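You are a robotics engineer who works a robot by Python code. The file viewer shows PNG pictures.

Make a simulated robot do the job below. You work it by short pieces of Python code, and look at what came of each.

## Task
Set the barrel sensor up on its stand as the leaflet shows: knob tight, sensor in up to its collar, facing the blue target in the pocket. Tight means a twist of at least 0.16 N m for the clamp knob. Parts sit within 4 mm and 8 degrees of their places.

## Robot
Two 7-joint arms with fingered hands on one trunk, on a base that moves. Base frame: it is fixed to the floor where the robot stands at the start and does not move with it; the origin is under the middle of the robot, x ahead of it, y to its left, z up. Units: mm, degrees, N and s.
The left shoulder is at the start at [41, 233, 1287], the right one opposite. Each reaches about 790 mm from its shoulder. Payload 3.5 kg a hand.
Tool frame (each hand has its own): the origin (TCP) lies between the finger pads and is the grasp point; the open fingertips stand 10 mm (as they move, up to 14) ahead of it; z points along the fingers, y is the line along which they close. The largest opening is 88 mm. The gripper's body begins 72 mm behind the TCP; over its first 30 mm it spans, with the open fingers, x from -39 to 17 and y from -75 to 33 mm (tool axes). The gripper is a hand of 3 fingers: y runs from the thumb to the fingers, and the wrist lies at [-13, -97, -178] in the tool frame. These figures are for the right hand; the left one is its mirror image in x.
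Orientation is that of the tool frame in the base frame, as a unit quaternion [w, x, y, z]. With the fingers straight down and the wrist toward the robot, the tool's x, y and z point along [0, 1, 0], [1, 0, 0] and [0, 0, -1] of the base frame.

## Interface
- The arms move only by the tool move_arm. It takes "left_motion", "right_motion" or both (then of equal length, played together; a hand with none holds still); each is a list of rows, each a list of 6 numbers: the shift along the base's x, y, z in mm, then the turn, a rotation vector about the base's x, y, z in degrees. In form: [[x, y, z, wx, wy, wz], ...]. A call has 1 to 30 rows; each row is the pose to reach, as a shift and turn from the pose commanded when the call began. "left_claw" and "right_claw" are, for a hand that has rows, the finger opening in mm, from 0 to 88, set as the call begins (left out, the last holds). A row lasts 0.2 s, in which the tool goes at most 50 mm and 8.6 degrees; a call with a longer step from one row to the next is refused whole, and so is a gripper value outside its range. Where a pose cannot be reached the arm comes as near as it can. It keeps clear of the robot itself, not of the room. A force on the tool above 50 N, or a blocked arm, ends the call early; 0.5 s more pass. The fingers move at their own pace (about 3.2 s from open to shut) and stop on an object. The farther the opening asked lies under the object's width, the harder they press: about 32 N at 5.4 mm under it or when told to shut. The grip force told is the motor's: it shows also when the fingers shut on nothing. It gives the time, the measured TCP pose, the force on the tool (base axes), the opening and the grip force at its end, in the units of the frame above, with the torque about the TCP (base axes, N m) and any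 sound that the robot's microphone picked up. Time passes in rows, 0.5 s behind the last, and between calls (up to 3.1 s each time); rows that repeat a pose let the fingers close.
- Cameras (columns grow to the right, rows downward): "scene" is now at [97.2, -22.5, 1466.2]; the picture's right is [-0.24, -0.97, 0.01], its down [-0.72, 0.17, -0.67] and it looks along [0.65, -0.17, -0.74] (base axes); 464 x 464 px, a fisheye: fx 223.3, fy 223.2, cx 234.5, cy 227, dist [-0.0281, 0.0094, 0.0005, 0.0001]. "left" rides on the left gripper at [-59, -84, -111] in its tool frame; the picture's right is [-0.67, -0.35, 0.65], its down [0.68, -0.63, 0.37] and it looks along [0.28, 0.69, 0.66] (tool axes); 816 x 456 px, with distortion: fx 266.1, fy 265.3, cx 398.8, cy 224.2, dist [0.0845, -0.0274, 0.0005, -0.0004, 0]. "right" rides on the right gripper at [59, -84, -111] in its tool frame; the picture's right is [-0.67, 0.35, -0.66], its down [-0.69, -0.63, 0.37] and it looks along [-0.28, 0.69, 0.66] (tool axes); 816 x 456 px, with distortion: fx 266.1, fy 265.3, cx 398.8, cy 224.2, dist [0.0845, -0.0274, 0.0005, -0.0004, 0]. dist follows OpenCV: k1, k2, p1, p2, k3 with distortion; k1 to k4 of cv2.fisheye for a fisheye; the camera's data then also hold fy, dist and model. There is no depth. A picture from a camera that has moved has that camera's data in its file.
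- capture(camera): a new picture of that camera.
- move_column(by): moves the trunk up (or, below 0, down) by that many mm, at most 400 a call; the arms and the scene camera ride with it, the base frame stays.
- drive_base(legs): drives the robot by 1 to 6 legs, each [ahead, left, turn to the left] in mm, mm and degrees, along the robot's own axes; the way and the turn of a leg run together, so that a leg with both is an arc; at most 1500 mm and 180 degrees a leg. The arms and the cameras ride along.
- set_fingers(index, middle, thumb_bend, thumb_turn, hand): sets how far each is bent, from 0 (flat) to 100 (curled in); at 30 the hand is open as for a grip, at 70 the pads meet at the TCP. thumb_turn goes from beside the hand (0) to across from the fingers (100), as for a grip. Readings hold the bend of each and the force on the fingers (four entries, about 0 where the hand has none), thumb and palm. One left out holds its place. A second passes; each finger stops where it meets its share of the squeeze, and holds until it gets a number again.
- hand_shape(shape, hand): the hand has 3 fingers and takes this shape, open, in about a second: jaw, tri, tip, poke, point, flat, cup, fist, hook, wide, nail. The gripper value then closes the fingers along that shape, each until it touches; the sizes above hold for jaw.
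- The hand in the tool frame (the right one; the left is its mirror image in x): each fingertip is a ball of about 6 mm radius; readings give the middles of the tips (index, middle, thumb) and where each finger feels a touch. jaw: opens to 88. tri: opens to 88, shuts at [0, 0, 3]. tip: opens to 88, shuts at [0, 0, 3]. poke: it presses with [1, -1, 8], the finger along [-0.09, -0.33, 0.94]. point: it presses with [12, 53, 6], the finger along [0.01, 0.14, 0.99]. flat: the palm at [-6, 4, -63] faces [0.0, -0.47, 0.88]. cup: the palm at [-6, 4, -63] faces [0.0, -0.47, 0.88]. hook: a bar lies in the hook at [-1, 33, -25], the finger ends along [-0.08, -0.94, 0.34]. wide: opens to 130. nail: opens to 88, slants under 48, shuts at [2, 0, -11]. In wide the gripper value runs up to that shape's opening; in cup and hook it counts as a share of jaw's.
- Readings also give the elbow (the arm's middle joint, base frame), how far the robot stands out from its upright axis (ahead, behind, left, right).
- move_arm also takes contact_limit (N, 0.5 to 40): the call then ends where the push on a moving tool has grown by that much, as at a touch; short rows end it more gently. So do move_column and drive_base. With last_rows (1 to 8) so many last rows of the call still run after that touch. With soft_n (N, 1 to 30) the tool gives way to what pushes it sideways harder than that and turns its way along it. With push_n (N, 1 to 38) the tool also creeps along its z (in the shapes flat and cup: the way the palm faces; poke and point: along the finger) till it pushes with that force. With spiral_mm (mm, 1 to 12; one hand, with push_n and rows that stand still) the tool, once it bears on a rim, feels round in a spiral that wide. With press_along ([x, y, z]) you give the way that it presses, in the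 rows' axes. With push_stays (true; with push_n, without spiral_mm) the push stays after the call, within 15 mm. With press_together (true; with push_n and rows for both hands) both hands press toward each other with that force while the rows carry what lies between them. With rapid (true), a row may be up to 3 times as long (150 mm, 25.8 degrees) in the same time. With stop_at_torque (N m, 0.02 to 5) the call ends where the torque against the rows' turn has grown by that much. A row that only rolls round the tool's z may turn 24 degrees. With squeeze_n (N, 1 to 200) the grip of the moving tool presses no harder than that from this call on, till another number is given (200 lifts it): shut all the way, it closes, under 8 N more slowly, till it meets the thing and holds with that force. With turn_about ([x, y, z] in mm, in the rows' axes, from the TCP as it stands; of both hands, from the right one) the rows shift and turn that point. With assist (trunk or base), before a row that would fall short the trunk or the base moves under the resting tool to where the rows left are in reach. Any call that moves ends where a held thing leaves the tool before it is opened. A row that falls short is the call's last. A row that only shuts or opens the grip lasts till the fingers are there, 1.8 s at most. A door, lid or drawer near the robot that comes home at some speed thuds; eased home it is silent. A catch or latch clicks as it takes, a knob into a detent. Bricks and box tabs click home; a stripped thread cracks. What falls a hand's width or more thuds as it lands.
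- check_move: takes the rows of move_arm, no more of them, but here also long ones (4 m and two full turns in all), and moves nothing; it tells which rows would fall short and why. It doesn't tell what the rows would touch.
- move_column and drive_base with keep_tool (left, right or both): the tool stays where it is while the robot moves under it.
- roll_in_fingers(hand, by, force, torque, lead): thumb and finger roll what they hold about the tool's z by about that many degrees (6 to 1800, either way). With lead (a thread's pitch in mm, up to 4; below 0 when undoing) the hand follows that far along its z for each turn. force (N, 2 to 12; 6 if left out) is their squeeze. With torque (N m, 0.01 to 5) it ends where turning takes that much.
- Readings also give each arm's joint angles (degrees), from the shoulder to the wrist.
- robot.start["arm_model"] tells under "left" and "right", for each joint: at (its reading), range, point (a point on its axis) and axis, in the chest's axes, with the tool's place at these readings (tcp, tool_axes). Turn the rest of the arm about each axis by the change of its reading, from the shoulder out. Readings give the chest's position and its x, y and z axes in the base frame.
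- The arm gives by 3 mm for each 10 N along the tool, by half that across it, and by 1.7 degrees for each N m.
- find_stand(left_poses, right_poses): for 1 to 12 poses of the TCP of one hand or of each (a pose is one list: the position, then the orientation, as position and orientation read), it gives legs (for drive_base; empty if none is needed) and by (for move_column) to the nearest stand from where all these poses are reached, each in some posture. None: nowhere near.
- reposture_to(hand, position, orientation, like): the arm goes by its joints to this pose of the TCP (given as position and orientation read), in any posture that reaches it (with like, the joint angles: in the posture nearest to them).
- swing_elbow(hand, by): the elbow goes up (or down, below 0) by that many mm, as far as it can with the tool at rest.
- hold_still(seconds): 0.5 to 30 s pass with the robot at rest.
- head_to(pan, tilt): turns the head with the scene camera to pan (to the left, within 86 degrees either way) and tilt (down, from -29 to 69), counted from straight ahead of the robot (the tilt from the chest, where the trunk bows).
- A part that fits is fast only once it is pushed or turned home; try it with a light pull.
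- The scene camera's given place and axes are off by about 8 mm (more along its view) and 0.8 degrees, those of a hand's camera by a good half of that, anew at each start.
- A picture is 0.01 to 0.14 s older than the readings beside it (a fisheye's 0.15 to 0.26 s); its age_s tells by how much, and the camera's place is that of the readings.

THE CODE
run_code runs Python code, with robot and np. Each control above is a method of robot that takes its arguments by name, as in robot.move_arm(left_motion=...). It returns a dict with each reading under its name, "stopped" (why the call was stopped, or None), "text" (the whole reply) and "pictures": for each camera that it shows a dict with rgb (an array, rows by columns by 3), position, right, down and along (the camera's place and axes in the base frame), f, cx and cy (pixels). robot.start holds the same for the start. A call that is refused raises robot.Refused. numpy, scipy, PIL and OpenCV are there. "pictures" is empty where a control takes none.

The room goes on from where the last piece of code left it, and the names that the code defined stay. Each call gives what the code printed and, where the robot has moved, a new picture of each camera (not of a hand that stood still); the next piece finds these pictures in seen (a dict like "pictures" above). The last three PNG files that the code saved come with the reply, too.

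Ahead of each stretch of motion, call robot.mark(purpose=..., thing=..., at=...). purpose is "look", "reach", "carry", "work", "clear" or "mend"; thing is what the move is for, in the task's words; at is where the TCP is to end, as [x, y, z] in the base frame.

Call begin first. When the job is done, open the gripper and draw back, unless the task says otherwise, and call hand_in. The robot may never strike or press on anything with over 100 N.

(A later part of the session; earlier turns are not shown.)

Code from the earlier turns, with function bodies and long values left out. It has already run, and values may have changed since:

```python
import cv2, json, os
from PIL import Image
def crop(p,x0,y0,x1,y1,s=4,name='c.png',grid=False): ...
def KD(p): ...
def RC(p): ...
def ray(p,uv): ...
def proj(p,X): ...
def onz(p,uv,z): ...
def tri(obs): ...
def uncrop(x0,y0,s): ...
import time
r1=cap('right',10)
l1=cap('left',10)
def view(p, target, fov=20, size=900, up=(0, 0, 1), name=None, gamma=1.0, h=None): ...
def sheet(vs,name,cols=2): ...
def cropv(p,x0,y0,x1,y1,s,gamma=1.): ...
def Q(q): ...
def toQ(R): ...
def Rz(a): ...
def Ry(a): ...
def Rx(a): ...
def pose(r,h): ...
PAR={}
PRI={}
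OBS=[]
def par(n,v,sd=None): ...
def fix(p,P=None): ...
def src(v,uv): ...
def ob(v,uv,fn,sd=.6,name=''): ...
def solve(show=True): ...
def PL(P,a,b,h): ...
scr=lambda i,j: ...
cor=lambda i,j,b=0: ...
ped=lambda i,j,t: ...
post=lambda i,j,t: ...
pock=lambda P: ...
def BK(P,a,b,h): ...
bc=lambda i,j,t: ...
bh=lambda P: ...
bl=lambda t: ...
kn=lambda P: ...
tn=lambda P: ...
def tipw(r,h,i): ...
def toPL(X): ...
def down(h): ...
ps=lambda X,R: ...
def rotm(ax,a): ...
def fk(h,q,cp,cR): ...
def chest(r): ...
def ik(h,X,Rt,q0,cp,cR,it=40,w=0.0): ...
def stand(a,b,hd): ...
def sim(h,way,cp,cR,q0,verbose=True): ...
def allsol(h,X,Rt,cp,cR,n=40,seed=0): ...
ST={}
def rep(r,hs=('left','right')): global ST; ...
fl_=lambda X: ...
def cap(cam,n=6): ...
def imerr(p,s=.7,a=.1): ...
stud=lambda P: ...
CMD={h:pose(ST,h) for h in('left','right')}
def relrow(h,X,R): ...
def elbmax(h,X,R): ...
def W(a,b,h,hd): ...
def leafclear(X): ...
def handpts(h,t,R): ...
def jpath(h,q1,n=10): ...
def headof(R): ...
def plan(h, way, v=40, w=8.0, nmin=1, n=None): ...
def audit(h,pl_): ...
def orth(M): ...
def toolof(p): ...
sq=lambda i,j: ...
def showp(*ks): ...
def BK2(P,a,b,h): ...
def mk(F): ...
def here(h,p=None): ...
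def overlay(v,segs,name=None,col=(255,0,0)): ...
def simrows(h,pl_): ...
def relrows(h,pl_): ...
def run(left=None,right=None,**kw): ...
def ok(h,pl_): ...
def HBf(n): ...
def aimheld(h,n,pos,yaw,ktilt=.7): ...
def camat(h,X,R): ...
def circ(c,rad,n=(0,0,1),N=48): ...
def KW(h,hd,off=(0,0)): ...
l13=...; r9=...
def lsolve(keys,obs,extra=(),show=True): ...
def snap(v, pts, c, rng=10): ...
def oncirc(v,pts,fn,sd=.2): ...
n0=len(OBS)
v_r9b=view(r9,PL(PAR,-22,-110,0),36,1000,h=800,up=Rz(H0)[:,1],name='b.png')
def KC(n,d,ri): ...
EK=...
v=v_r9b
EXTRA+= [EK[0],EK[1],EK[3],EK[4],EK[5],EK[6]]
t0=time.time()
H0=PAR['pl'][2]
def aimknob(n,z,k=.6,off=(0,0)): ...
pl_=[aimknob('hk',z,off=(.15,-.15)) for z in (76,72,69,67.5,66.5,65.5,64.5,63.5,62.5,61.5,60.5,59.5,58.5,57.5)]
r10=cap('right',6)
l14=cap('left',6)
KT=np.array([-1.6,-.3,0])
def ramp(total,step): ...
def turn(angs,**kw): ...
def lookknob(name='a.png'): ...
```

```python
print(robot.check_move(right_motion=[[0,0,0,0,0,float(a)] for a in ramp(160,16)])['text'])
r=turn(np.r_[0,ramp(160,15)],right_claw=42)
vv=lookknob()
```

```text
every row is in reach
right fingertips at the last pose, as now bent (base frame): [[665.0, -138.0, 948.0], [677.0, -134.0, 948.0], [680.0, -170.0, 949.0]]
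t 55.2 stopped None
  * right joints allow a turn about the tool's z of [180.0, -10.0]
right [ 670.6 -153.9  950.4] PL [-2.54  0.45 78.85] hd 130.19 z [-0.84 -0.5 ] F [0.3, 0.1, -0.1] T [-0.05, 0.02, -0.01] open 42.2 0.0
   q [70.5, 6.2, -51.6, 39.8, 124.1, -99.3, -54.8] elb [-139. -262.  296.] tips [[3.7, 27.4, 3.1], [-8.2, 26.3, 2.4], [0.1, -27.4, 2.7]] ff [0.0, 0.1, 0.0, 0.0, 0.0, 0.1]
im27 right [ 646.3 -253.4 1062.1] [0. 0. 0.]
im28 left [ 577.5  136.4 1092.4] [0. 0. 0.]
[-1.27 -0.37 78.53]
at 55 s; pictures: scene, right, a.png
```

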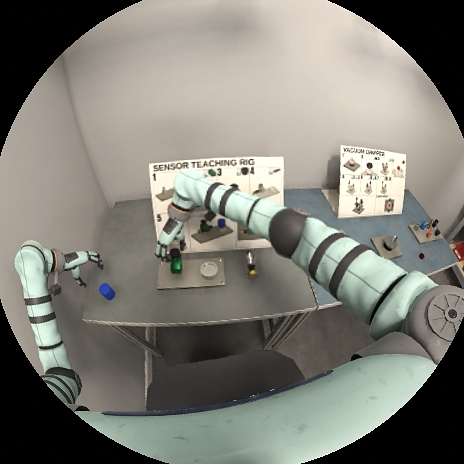

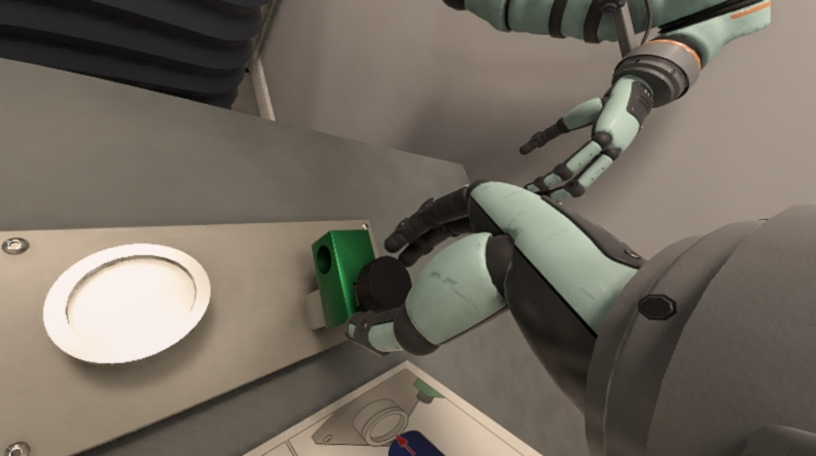

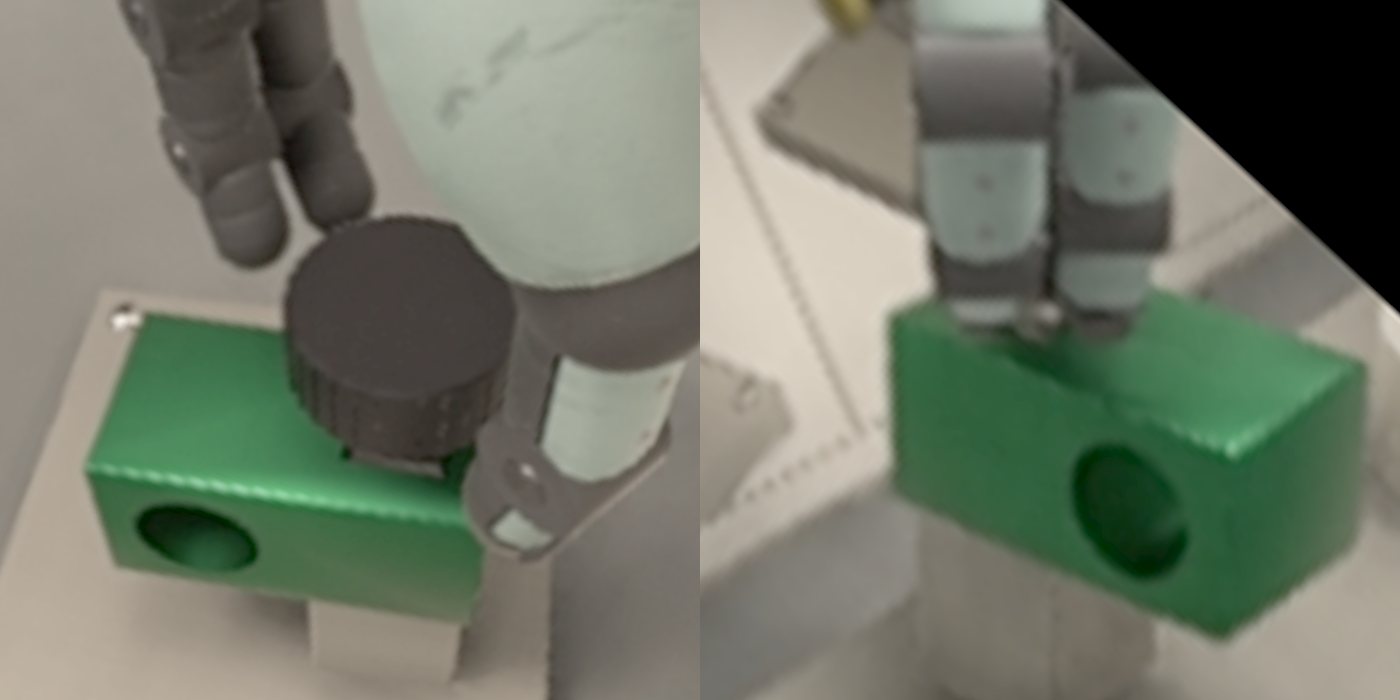

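```python
def stroke(total=-160,step=8,lim=.1,sq=14):
    r=robot.move_arm(right_motion=[[0,0,0,0,0,0]],right_claw=0,squeeze_n=sq); rep(r,['right'])
    return turn(ramp(total,step),push_n=2,stop_at_torque=lim)
r=stroke()
vv=lookknob()
```

```text
t 57.0 stopped None
  * left_mean force [-0.19, -0.02, 0.02]
  * right_mean force [-0.17, -0.1, -0.02]
  * right_touch [[3.1, 12.8, 2.9], [-7.6, 13.5, 3.7], [0.1, -15.6, 1.6]]
  * right joints allow a turn about the tool's z of [180.0, -10.0]
right [ 669.7 -154.7  950.1] PL [-3.11 -0.62 78.55] hd 129.97 z [-0.96 -0.52] F [-0.9, -1.7, 0.1] T [-0.01, -0.03, 0.05] open 22.4 13.9
   q [70.5, 6.3, -51.7, 39.9, 124.0, -99.1, -54.6] elb [-137. -260.  293.] tips [[4.4, 15.2, 3.5], [-9.9, 17.2, 2.7], [-0.3, -19.0, 2.3]] ff [7.8, 3.4, 0.0, 0.0, 12.6, 0.0]
t 61.7 stopped None
  * right_touch [[4.0, 13.3, 3.3], [-8.0, 14.9, 3.7], [-0.3, -14.7, 1.7]]
  * right joints allow a turn about the tool's z of [10.0, -170.0]
right [ 674.1 -152.5  948.6] PL [ 0.26  2.97 77.05] hd -30.11 z [0.78 0.89] F [3.7, 0.0, 2.8] T [-0.01, 0.0, 0.03] open 22.4 13.9
   q [52.7, -8.3, -44.1, 68.8, 43.9, -134.4, 139.7] elb [-206. -226.  211.] tips [[5.8, 17.3, 2.9], [-8.1, 17.8, 3.4], [-0.3, -19.0, 2.3]] ff [10.5, 5.6, 0.0, 0.1, 12.5, 0.1]
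im29 right [ 665.5  -52.2 1061.8] [0. 0. 0.]
im30 left [ 577.9  136.6 1092.3] [0. 0. 0.]
[ 1.19  3.08 77.78]
at 62 s; pictures: scene, right, a.png
```

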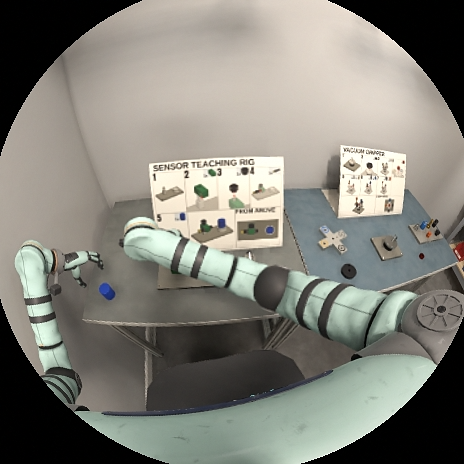

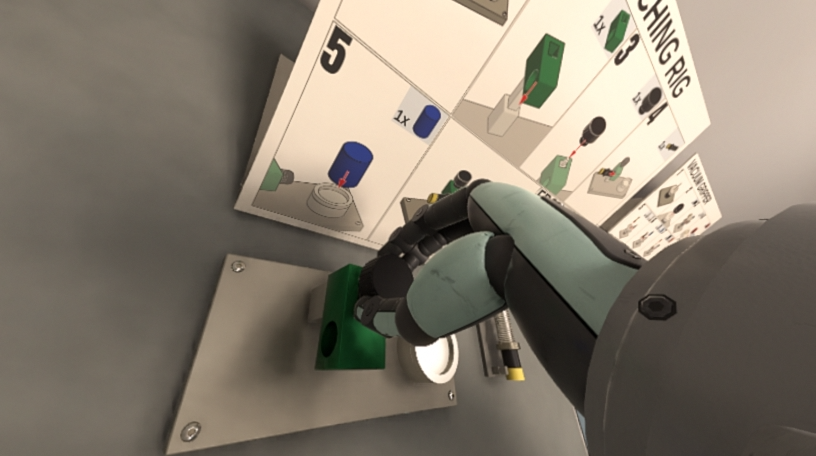

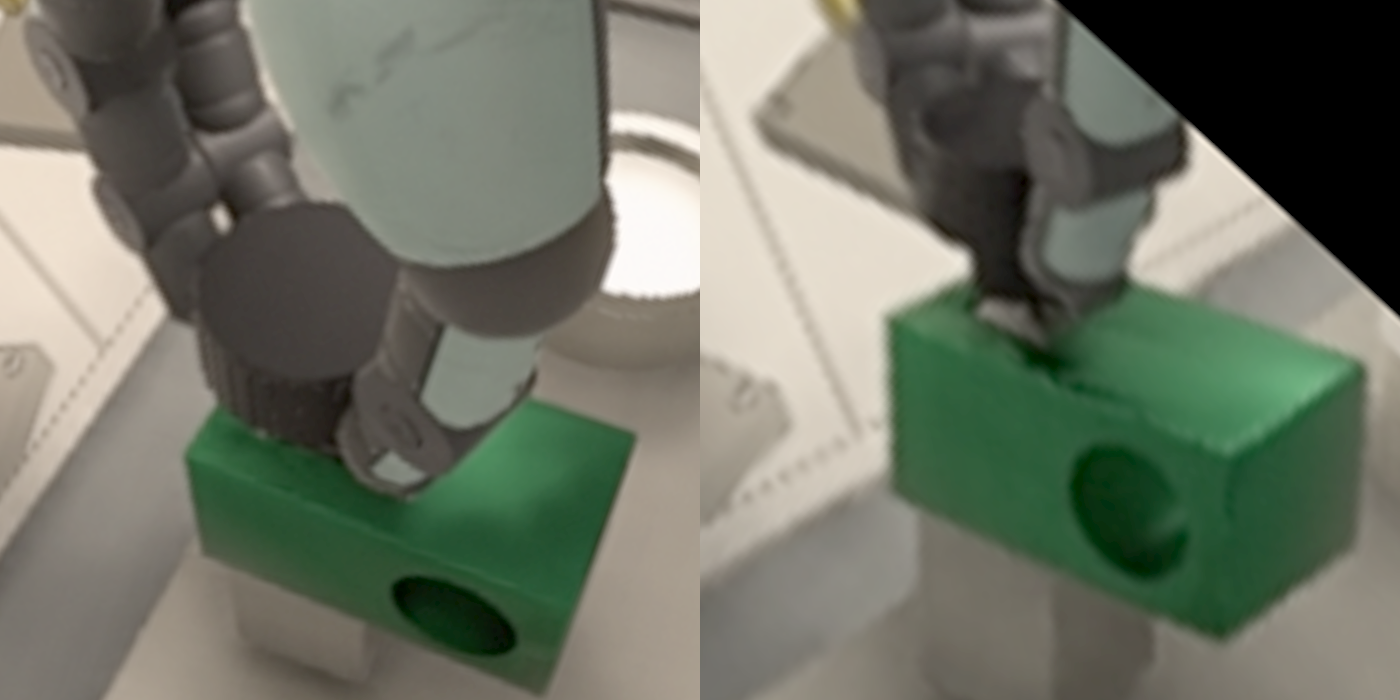

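```python
fs_=sorted(os.listdir('pics')); print(len(fs_),fs_[-70:])
l15=cap('left',12); r11=cap('right',8)
def sidev(p): return view(p,PL(PAR,0,2,66),8,700,gamma=.6)
sheet([sidev(l14),sidev(l15)],'a.png')
```

```text
602 ['248_right.json', '248_right.png', '248_scene.json', '248_scene.png', '250_right.json', '250_right.png', '251_right.json', '251_right.png', '252_right.json', '252_right.png', '253_right.json', '253_right.png', '254_left.json', '254_left.png', '255_left.json', '255_left.png', '256_left.json', '256_left.png', '257_left.json', '257_left.png', '258_left.json', '258_left.png', '258_right.json', '258_right.png', '258_scene.json', '258_scene.png', '261_right.json', '261_right.png', '262_right.json', '262_right.png', '263_right.json', '263_right.png', '264_right.json', '264_right.png', '265_left.json', '265_left.png', '266_left.json', '266_left.png', '267_left.json', '267_left.png', '268_left.json', '268_left.png', '269_left.json', '269_left.png', '269_right.json', '269_right.png', '269_scene.json', '269_scene.png', '272_right.json', '272_right.png', '273_right.json', '273_right.png', '274_right.json', '274_right.png', '275_right.json', '275_right.png', '276_left.json', '276_left.png', '277_left.json', '277_left.png', '278_left.json', '278_left.png', '279_left.json', '279_left.png', '280_left.json', '280_left.png', '280_right.json', '280_right.png', '280_scene.json', '280_scene.png']
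im31 left [ 577.9  136.6 1092.3] [0. 0. 0.]
im32 right [ 665.5  -52.2 1061.8] [0. 0. 0.]
at 62 s; pictures: a.png
```

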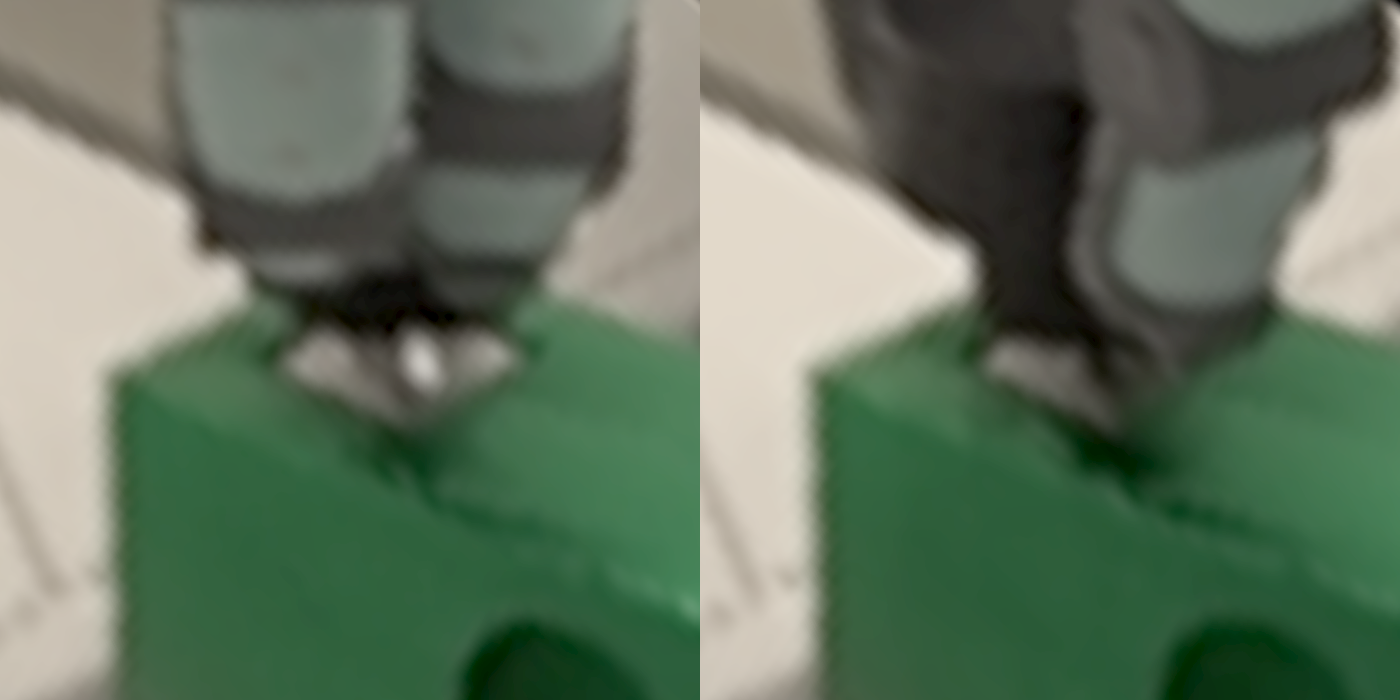

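```python
print(open('pics/250_right.json').read())
def load(ns,cam,id_):
    j=json.load(open('pics/%03d_%s.json'%(ns[0],cam))); p=dict(r1 if cam=='right' else l1)
    for k in('position','right','down','along'): p[k]=np.array(j[k],float)
    p['rgb']=np.mean([np.array(Image.open('pics/%03d_%s.png'%(n,cam)).convert('RGB')) for n in ns],0).astype(np.uint8);p['id']=id_;return p
try:
    ra=load([250,251,252,253],'right','im25');rb=load([261,262,263,264],'right','im27');la=load([254,255,256,257],'left','im26')
    sheet([sidev(la),sidev(l15)],'a.png')
    KV=[view(p,PL(PAR,-10,0,60),34,800,gamma=.55) for p in (r10,ra,rb,r11)]; sheet(KV,'b.png')
except Exception as e: print(repr(e))
```

```text
{"position": [667.2, -53.0, 1062.7], "right": [-0.2958, -0.7066, 0.6428], "down": [-0.9275, 0.0513, -0.3704], "along": [0.2288, -0.7058, -0.6704], "f": 266.1, "cx": 398.8, "cy": 224.2, "fy": 265.3, "dist": [0.0845, -0.0274, 0.0005, -0.0004, 0], "model": "radial", "age_s": 0.102}
at 62 s; pictures: a.png, b.png
```

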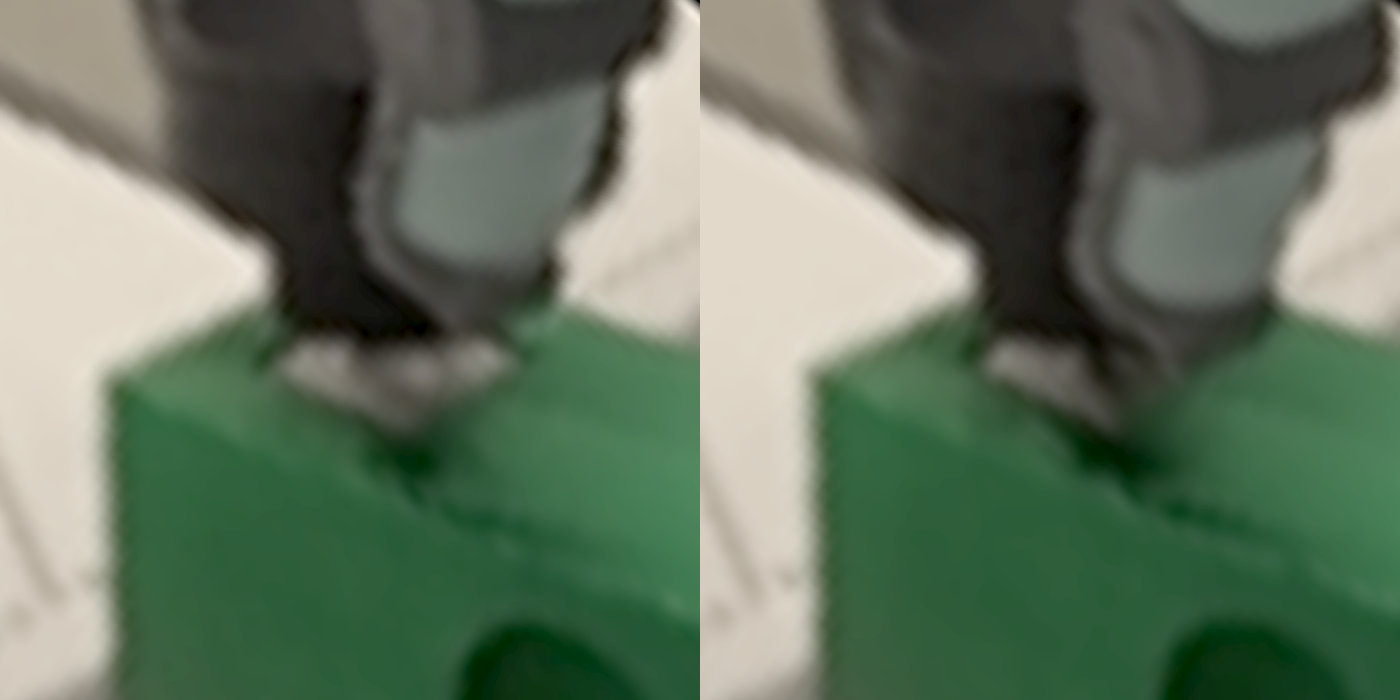

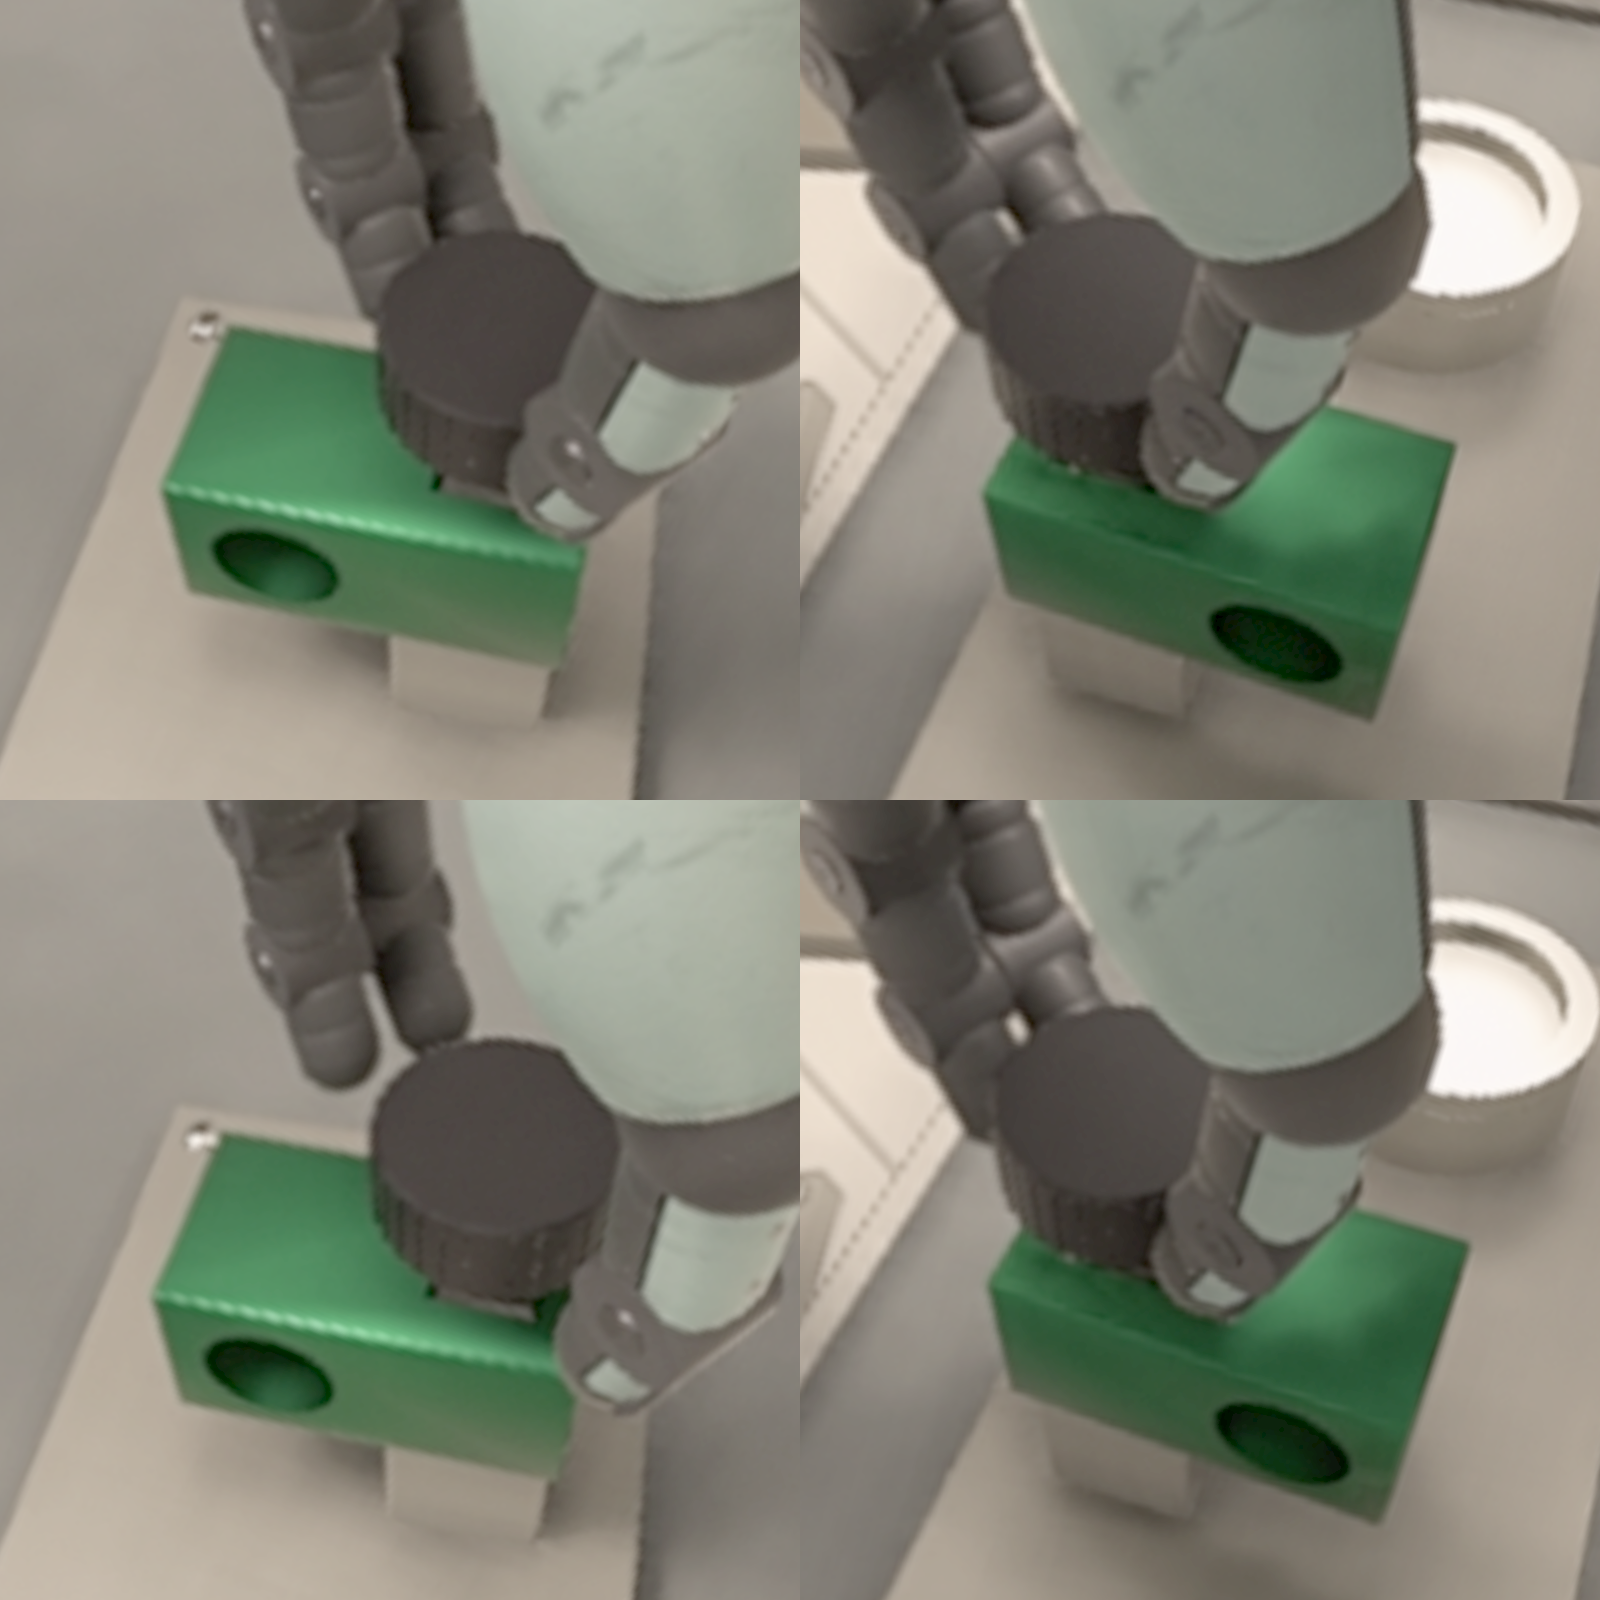

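```python
def back(total=160,shift=(0,0,0)):
    R=pose(ST,'right')[1]
    rows=[[0,0,0,0,0,0]]+([fl_(shift)+[0,0,0]] if np.any(shift) else [])+[fl_(shift)+[0,0,float(a)] for a in ramp(total,15)]
    r=robot.move_arm(right_motion=rows,turn_about=fl_(R@KT),right_claw=42); rep(r,['right']); return r
def stroke(total=-160,step=8,lim=.1,sq=20,push=6):
    r=robot.move_arm(right_motion=[[0,0,0,0,0,0]],right_claw=0,squeeze_n=sq); rep(r,['right'])
    return turn(ramp(total,step),push_n=push,stop_at_torque=lim)
r=back(160,(.7,0,2.0))
r=stroke()
l16=cap('left',8); r12=cap('right',6)
sheet([sidev(l15),sidev(l16),view(r11,PL(PAR,-10,0,60),34,700,gamma=.55),view(r12,PL(PAR,-10,0,60),34,700,gamma=.55)],'a.png')
```

```text
t 67.0 stopped None
  * right joints allow a turn about the tool's z of [180.0, -10.0]
right [ 670.  -153.2  949.3] PL [-3.35  0.89 77.75] hd 130.31 z [-0.98 -0.4 ] F [0.0, -0.3, 0.8] T [0.01, 0.0, 0.0] open 41.7 0.1
   q [71.3, 7.1, -54.9, 40.1, 126.9, -97.7, -55.7] elb [-134. -262.  296.] tips [[4.9, 27.8, 4.0], [-9.7, 26.9, 2.2], [-0.2, -27.7, 2.4]] ff [0.0, 0.0, 0.0, 0.0, 0.0, 0.0]
t 68.7 stopped None
  * left_mean force [-0.02, 0.09, -0.11]
  * right_mean force [-0.19, -0.22, 0.04]
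  * right_touch [[5.0, 12.4, 3.1], [-8.1, 13.4, 2.5], [0.4, -16.0, 1.5]]
  * right joints allow a turn about the tool's z of [180.0, -10.0]
right [ 670.7 -155.1  948.5] PL [-2.03 -0.65 76.95] hd 130.08 z [-0.84 -0.5 ] F [0.4, -2.2, -0.7] T [0.02, 0.02, -0.02] open 20.6 14.4
   q [71.3, 7.1, -55.0, 40.3, 126.6, -97.5, -55.4] elb [-134. -262.  296.] tips [[6.5, 14.2, 2.7], [-8.7, 17.8, 3.0], [1.2, -19.1, 1.5]] ff [9.8, 6.2, 0.0, 0.0, 18.9, 0.0]
t 73.5 stopped None
  * right_touch [[3.6, 13.9, 2.6], [-8.7, 14.3, 3.7], [0.7, -13.9, 2.1]]
  * right joints allow a turn about the tool's z of [20.0, -170.0]
right [ 675.1 -152.8  947.8] PL [ 1.3   3.04 76.25] hd -29.85 z [0.6 0.7] F [5.0, -0.8, 7.0] T [-0.02, 0.01, 0.01] open 21.6 19.8
   q [55.4, -6.0, -48.4, 68.3, 50.1, -134.5, 143.4] elb [-195. -232.  220.] tips [[5.3, 16.0, 2.9], [-10.5, 17.8, 3.5], [2.2, -18.5, 2.0]] ff [15.6, 9.0, 0.0, 0.0, 18.1, 0.0]
im33 left [ 578.8  134.8 1093.1] [0. 0. 0.]
im34 right [ 665.   -52.5 1058.9] [0. 0. 0.]
at 74 s; pictures: scene, a.png
```

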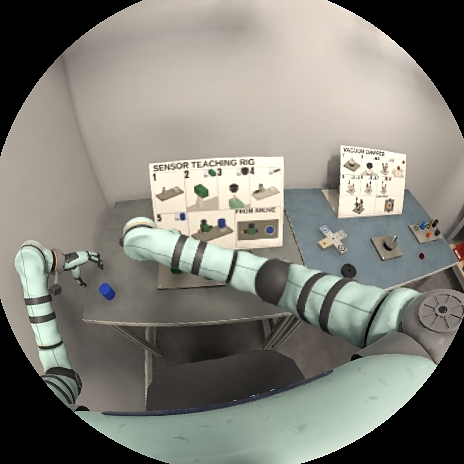

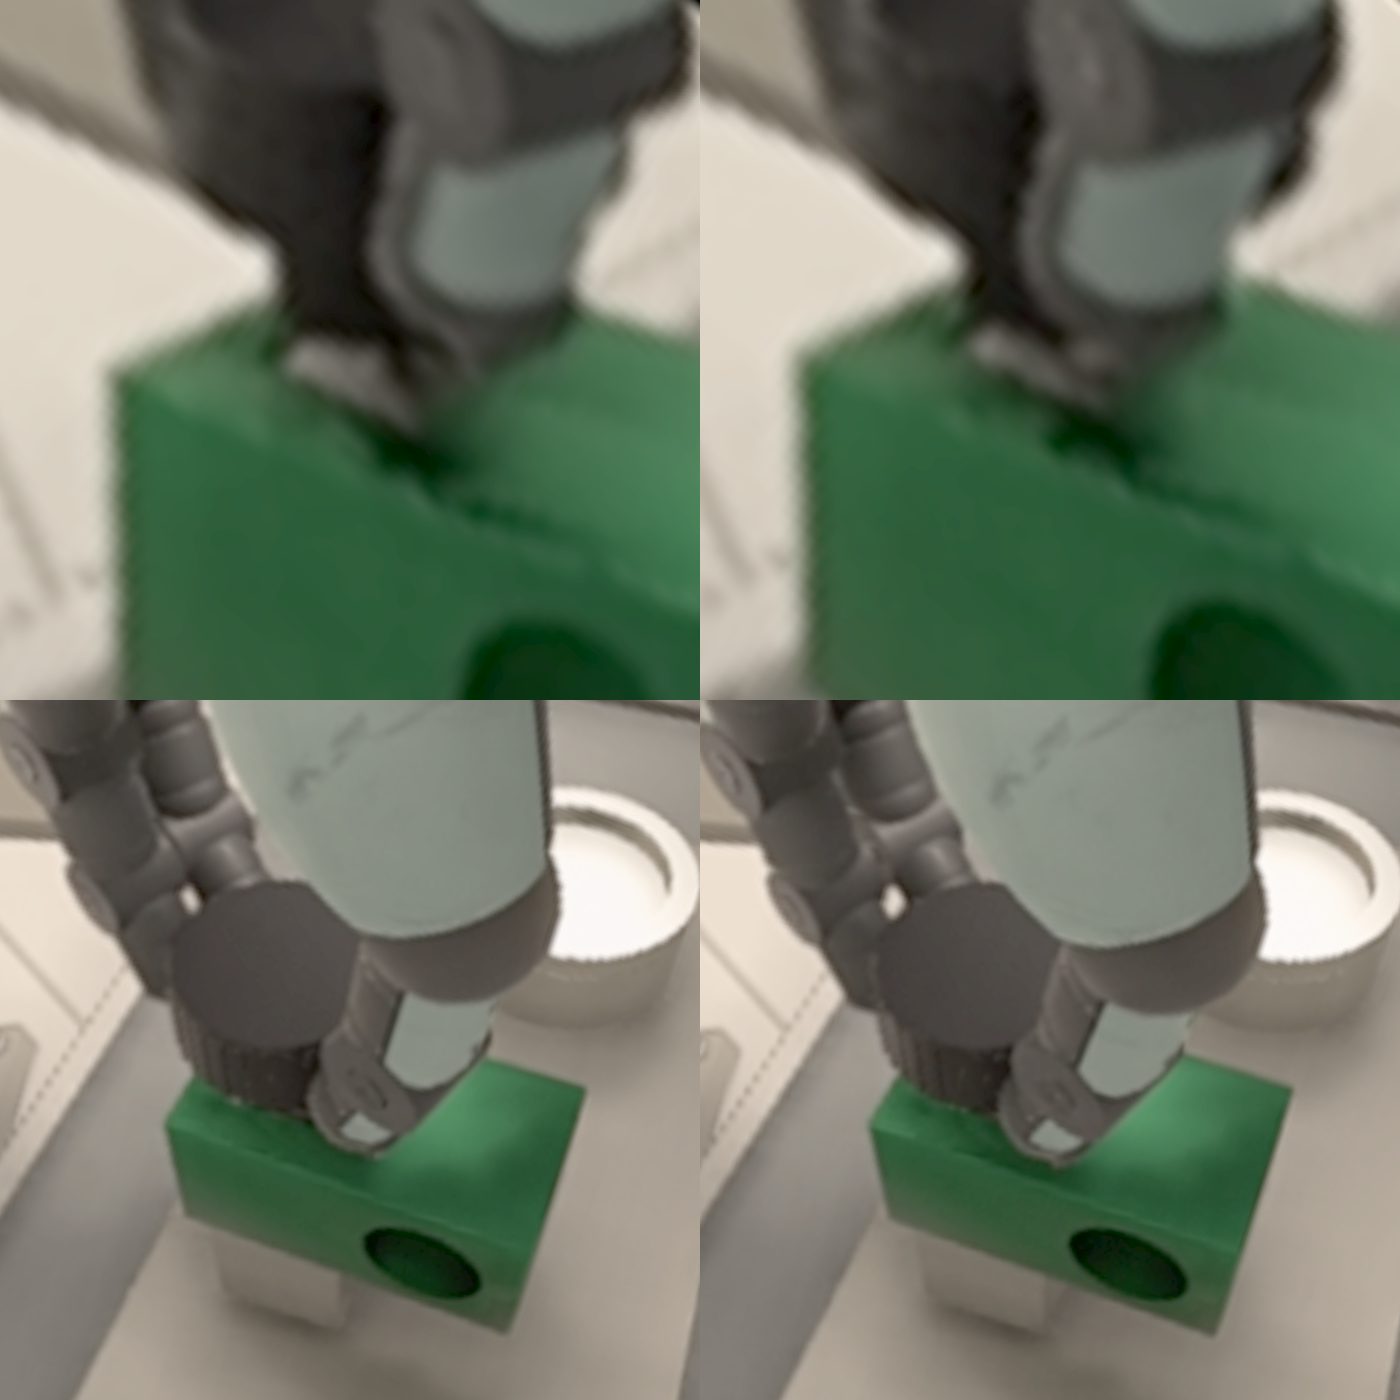

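```python
r=robot.move_arm(right_motion=[[.4,0,3,0,0,0],[.8,0,6,0,0,0]]); rep(r,['right'])
l17=cap('left',8); r13=cap('right',6); print(toPL(toolof(r13)[0]))
sheet([sidev(l16),sidev(l17),view(r12,PL(PAR,-10,0,60),34,700,gamma=.55),view(r13,PL(PAR,-10,0,60),34,700,gamma=.55)],'a.png')
```

```text
t 74.2 stopped None
  * right_touch [[3.9, 13.7, 3.6], [-8.9, 13.6, 2.8], [0.8, -14.5, 2.2]]
  * right joints allow a turn about the tool's z of [20.0, -170.0]
right [ 675.2 -153.7  948.7] PL [ 1.7   2.23 77.15] hd -29.96 z [0.45 0.77] F [5.1, -0.2, -4.0] T [0.0, -0.05, 0.0] open 21.2 20.0
   q [57.1, -4.6, -50.9, 68.7, 54.4, -135.1, 146.1] elb [-189. -235.  228.] tips [[5.3, 16.0, 2.9], [-10.5, 17.8, 3.5], [2.2, -18.5, 2.0]] ff [14.2, 8.2, 0.1, 0.0, 17.4, 0.1]
im35 left [ 579.3  134.9 1092.9] [0. 0. 0.]
im36 right [ 666.3  -52.9 1060.3] [0. 0. 0.]
[ 1.96  1.89 76.84]
at 74 s; pictures: scene, a.png
```

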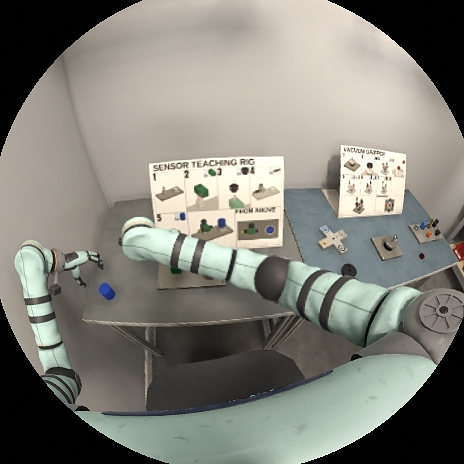

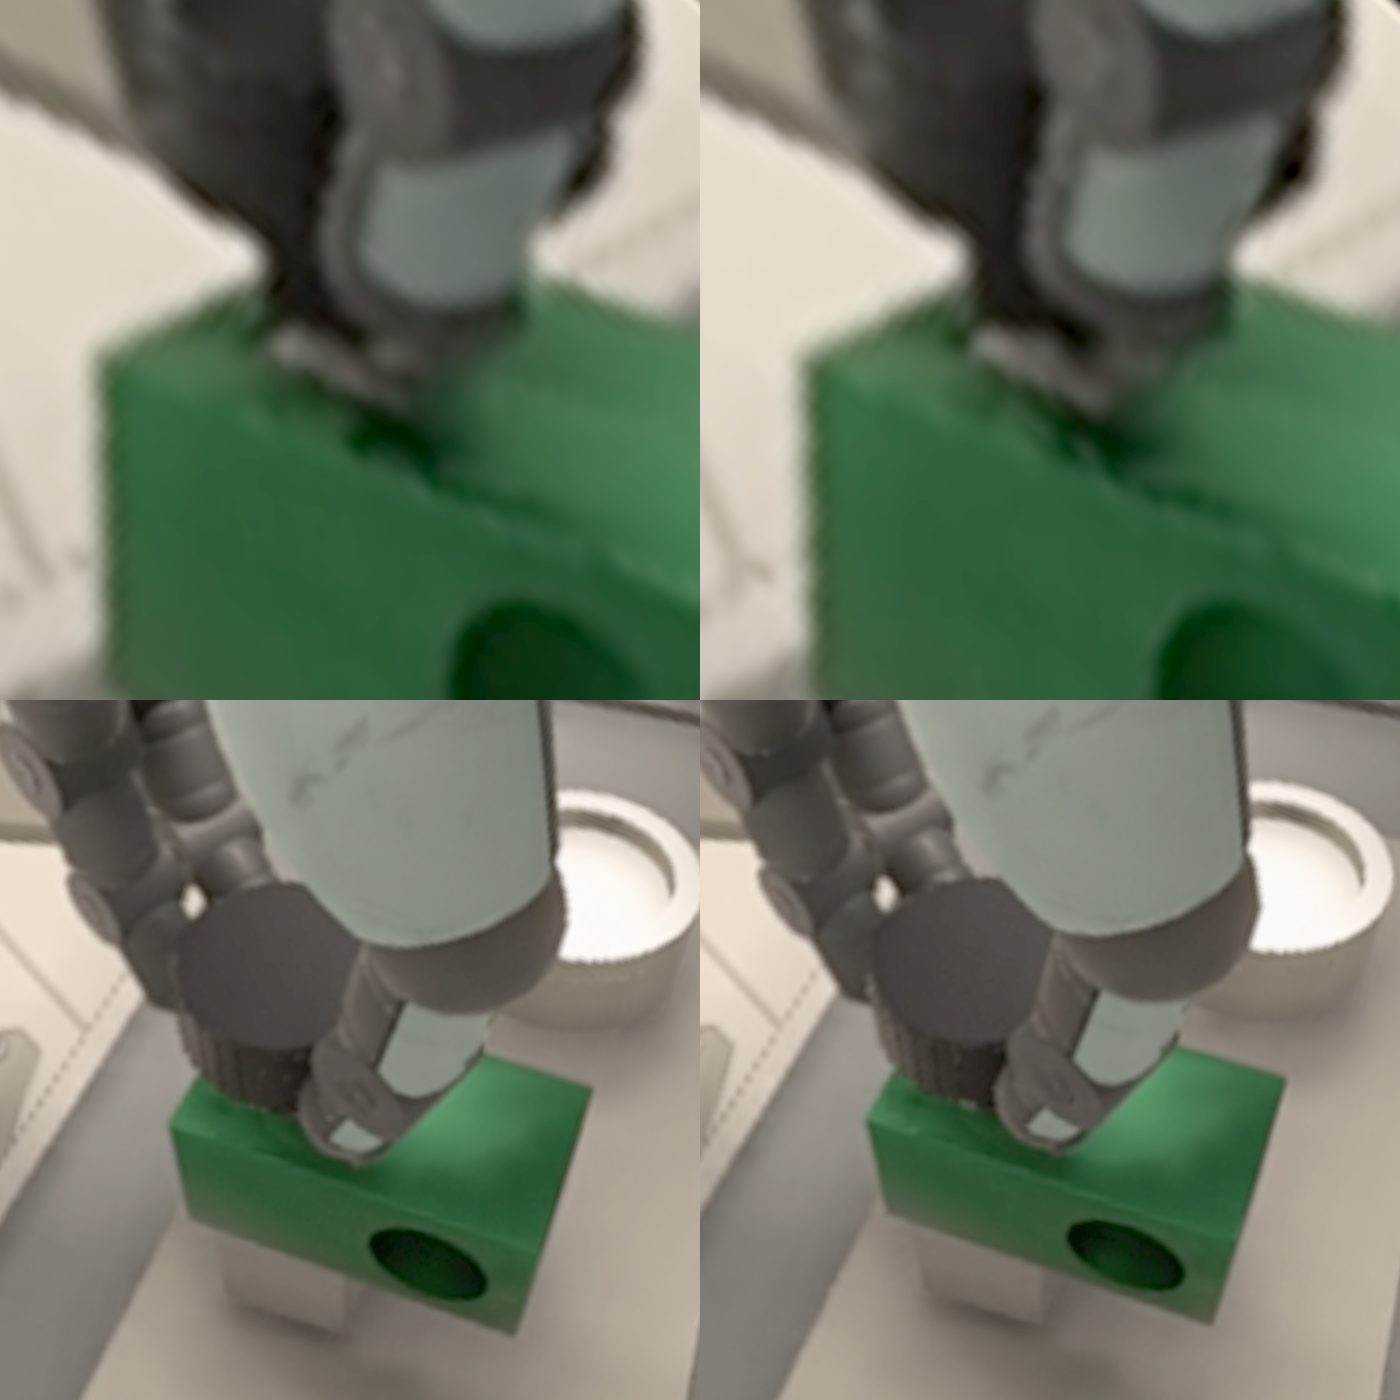

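```python
r=back(160,(.4,-.8,-.8))
r=stroke(push=3,sq=16)
l18=cap('left',8); r14=cap('right',6)
sheet([sidev(l17),sidev(l18),view(r13,PL(PAR,-10,0,60),34,700,gamma=.55),view(r14,PL(PAR,-10,0,60),34,700,gamma=.55)],'a.png')
```

```text
t 78.9 stopped None
  * right joints allow a turn about the tool's z of [180.0, -10.0]
right [ 670.5 -154.6  950.1] PL [-2.39 -0.25 78.55] hd 130.19 z [-0.62 -0.46] F [0.5, -0.1, -0.4] T [-0.02, 0.01, 0.0] open 42.5 0.0
   q [71.8, 7.7, -56.9, 40.5, 128.2, -96.1, -56.2] elb [-131. -266.  300.] tips [[5.4, 27.0, 3.9], [-8.6, 26.9, 3.0], [-0.7, -28.3, 1.9]] ff [0.0, 0.1, 0.0, 0.0, 0.1, 0.1]
t 80.6 stopped None
  * left_mean force [0.0, -0.03, 0.11]
  * right_mean force [-0.2, 0.26, 0.13]
  * right_touch [[4.6, 12.3, 3.1], [-9.3, 13.6, 3.8], [-0.1, -15.5, 2.4]]
  * right joints allow a turn about the tool's z of [180.0, -10.0]
right [ 671.1 -156.2  949.3] PL [-1.28 -1.54 77.75] hd 129.97 z [-0.51 -0.44] F [-0.9, 0.3, 0.7] T [0.03, -0.02, 0.02] open 22.2 16.1
   q [71.8, 7.8, -57.0, 40.7, 128.0, -95.9, -56.0] elb [-131. -266.  300.] tips [[7.4, 15.7, 3.2], [-10.7, 17.7, 4.0], [0.4, -19.7, 2.1]] ff [8.9, 4.5, 0.0, 0.0, 14.2, 0.0]
t 85.4 stopped None
  * right_touch [[4.5, 12.9, 3.1], [-8.2, 13.1, 3.2], [1.6, -15.1, 1.7]]
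  * right joints allow a turn about the tool's z of [20.0, -170.0]
right [ 674.4 -153.4  948.5] PL [ 0.85  2.23 76.95] hd -29.85 z [0.99 0.97] F [4.7, 2.4, 3.8] T [0.03, -0.06, 0.07] open 22.2 15.7
   q [58.2, -3.1, -53.1, 69.2, 56.5, -133.9, 147.5] elb [-185. -239.  231.] tips [[4.8, 15.9, 3.1], [-8.8, 17.1, 1.7], [1.0, -18.8, 1.9]] ff [11.7, 5.5, 0.0, 0.1, 14.6, 0.0]
im37 left [ 578.6  135.2 1093. ] [0. 0. 0.]
im38 right [ 664.5  -53.4 1060.6] [0. 0. 0.]
at 85 s; pictures: scene, a.png
```

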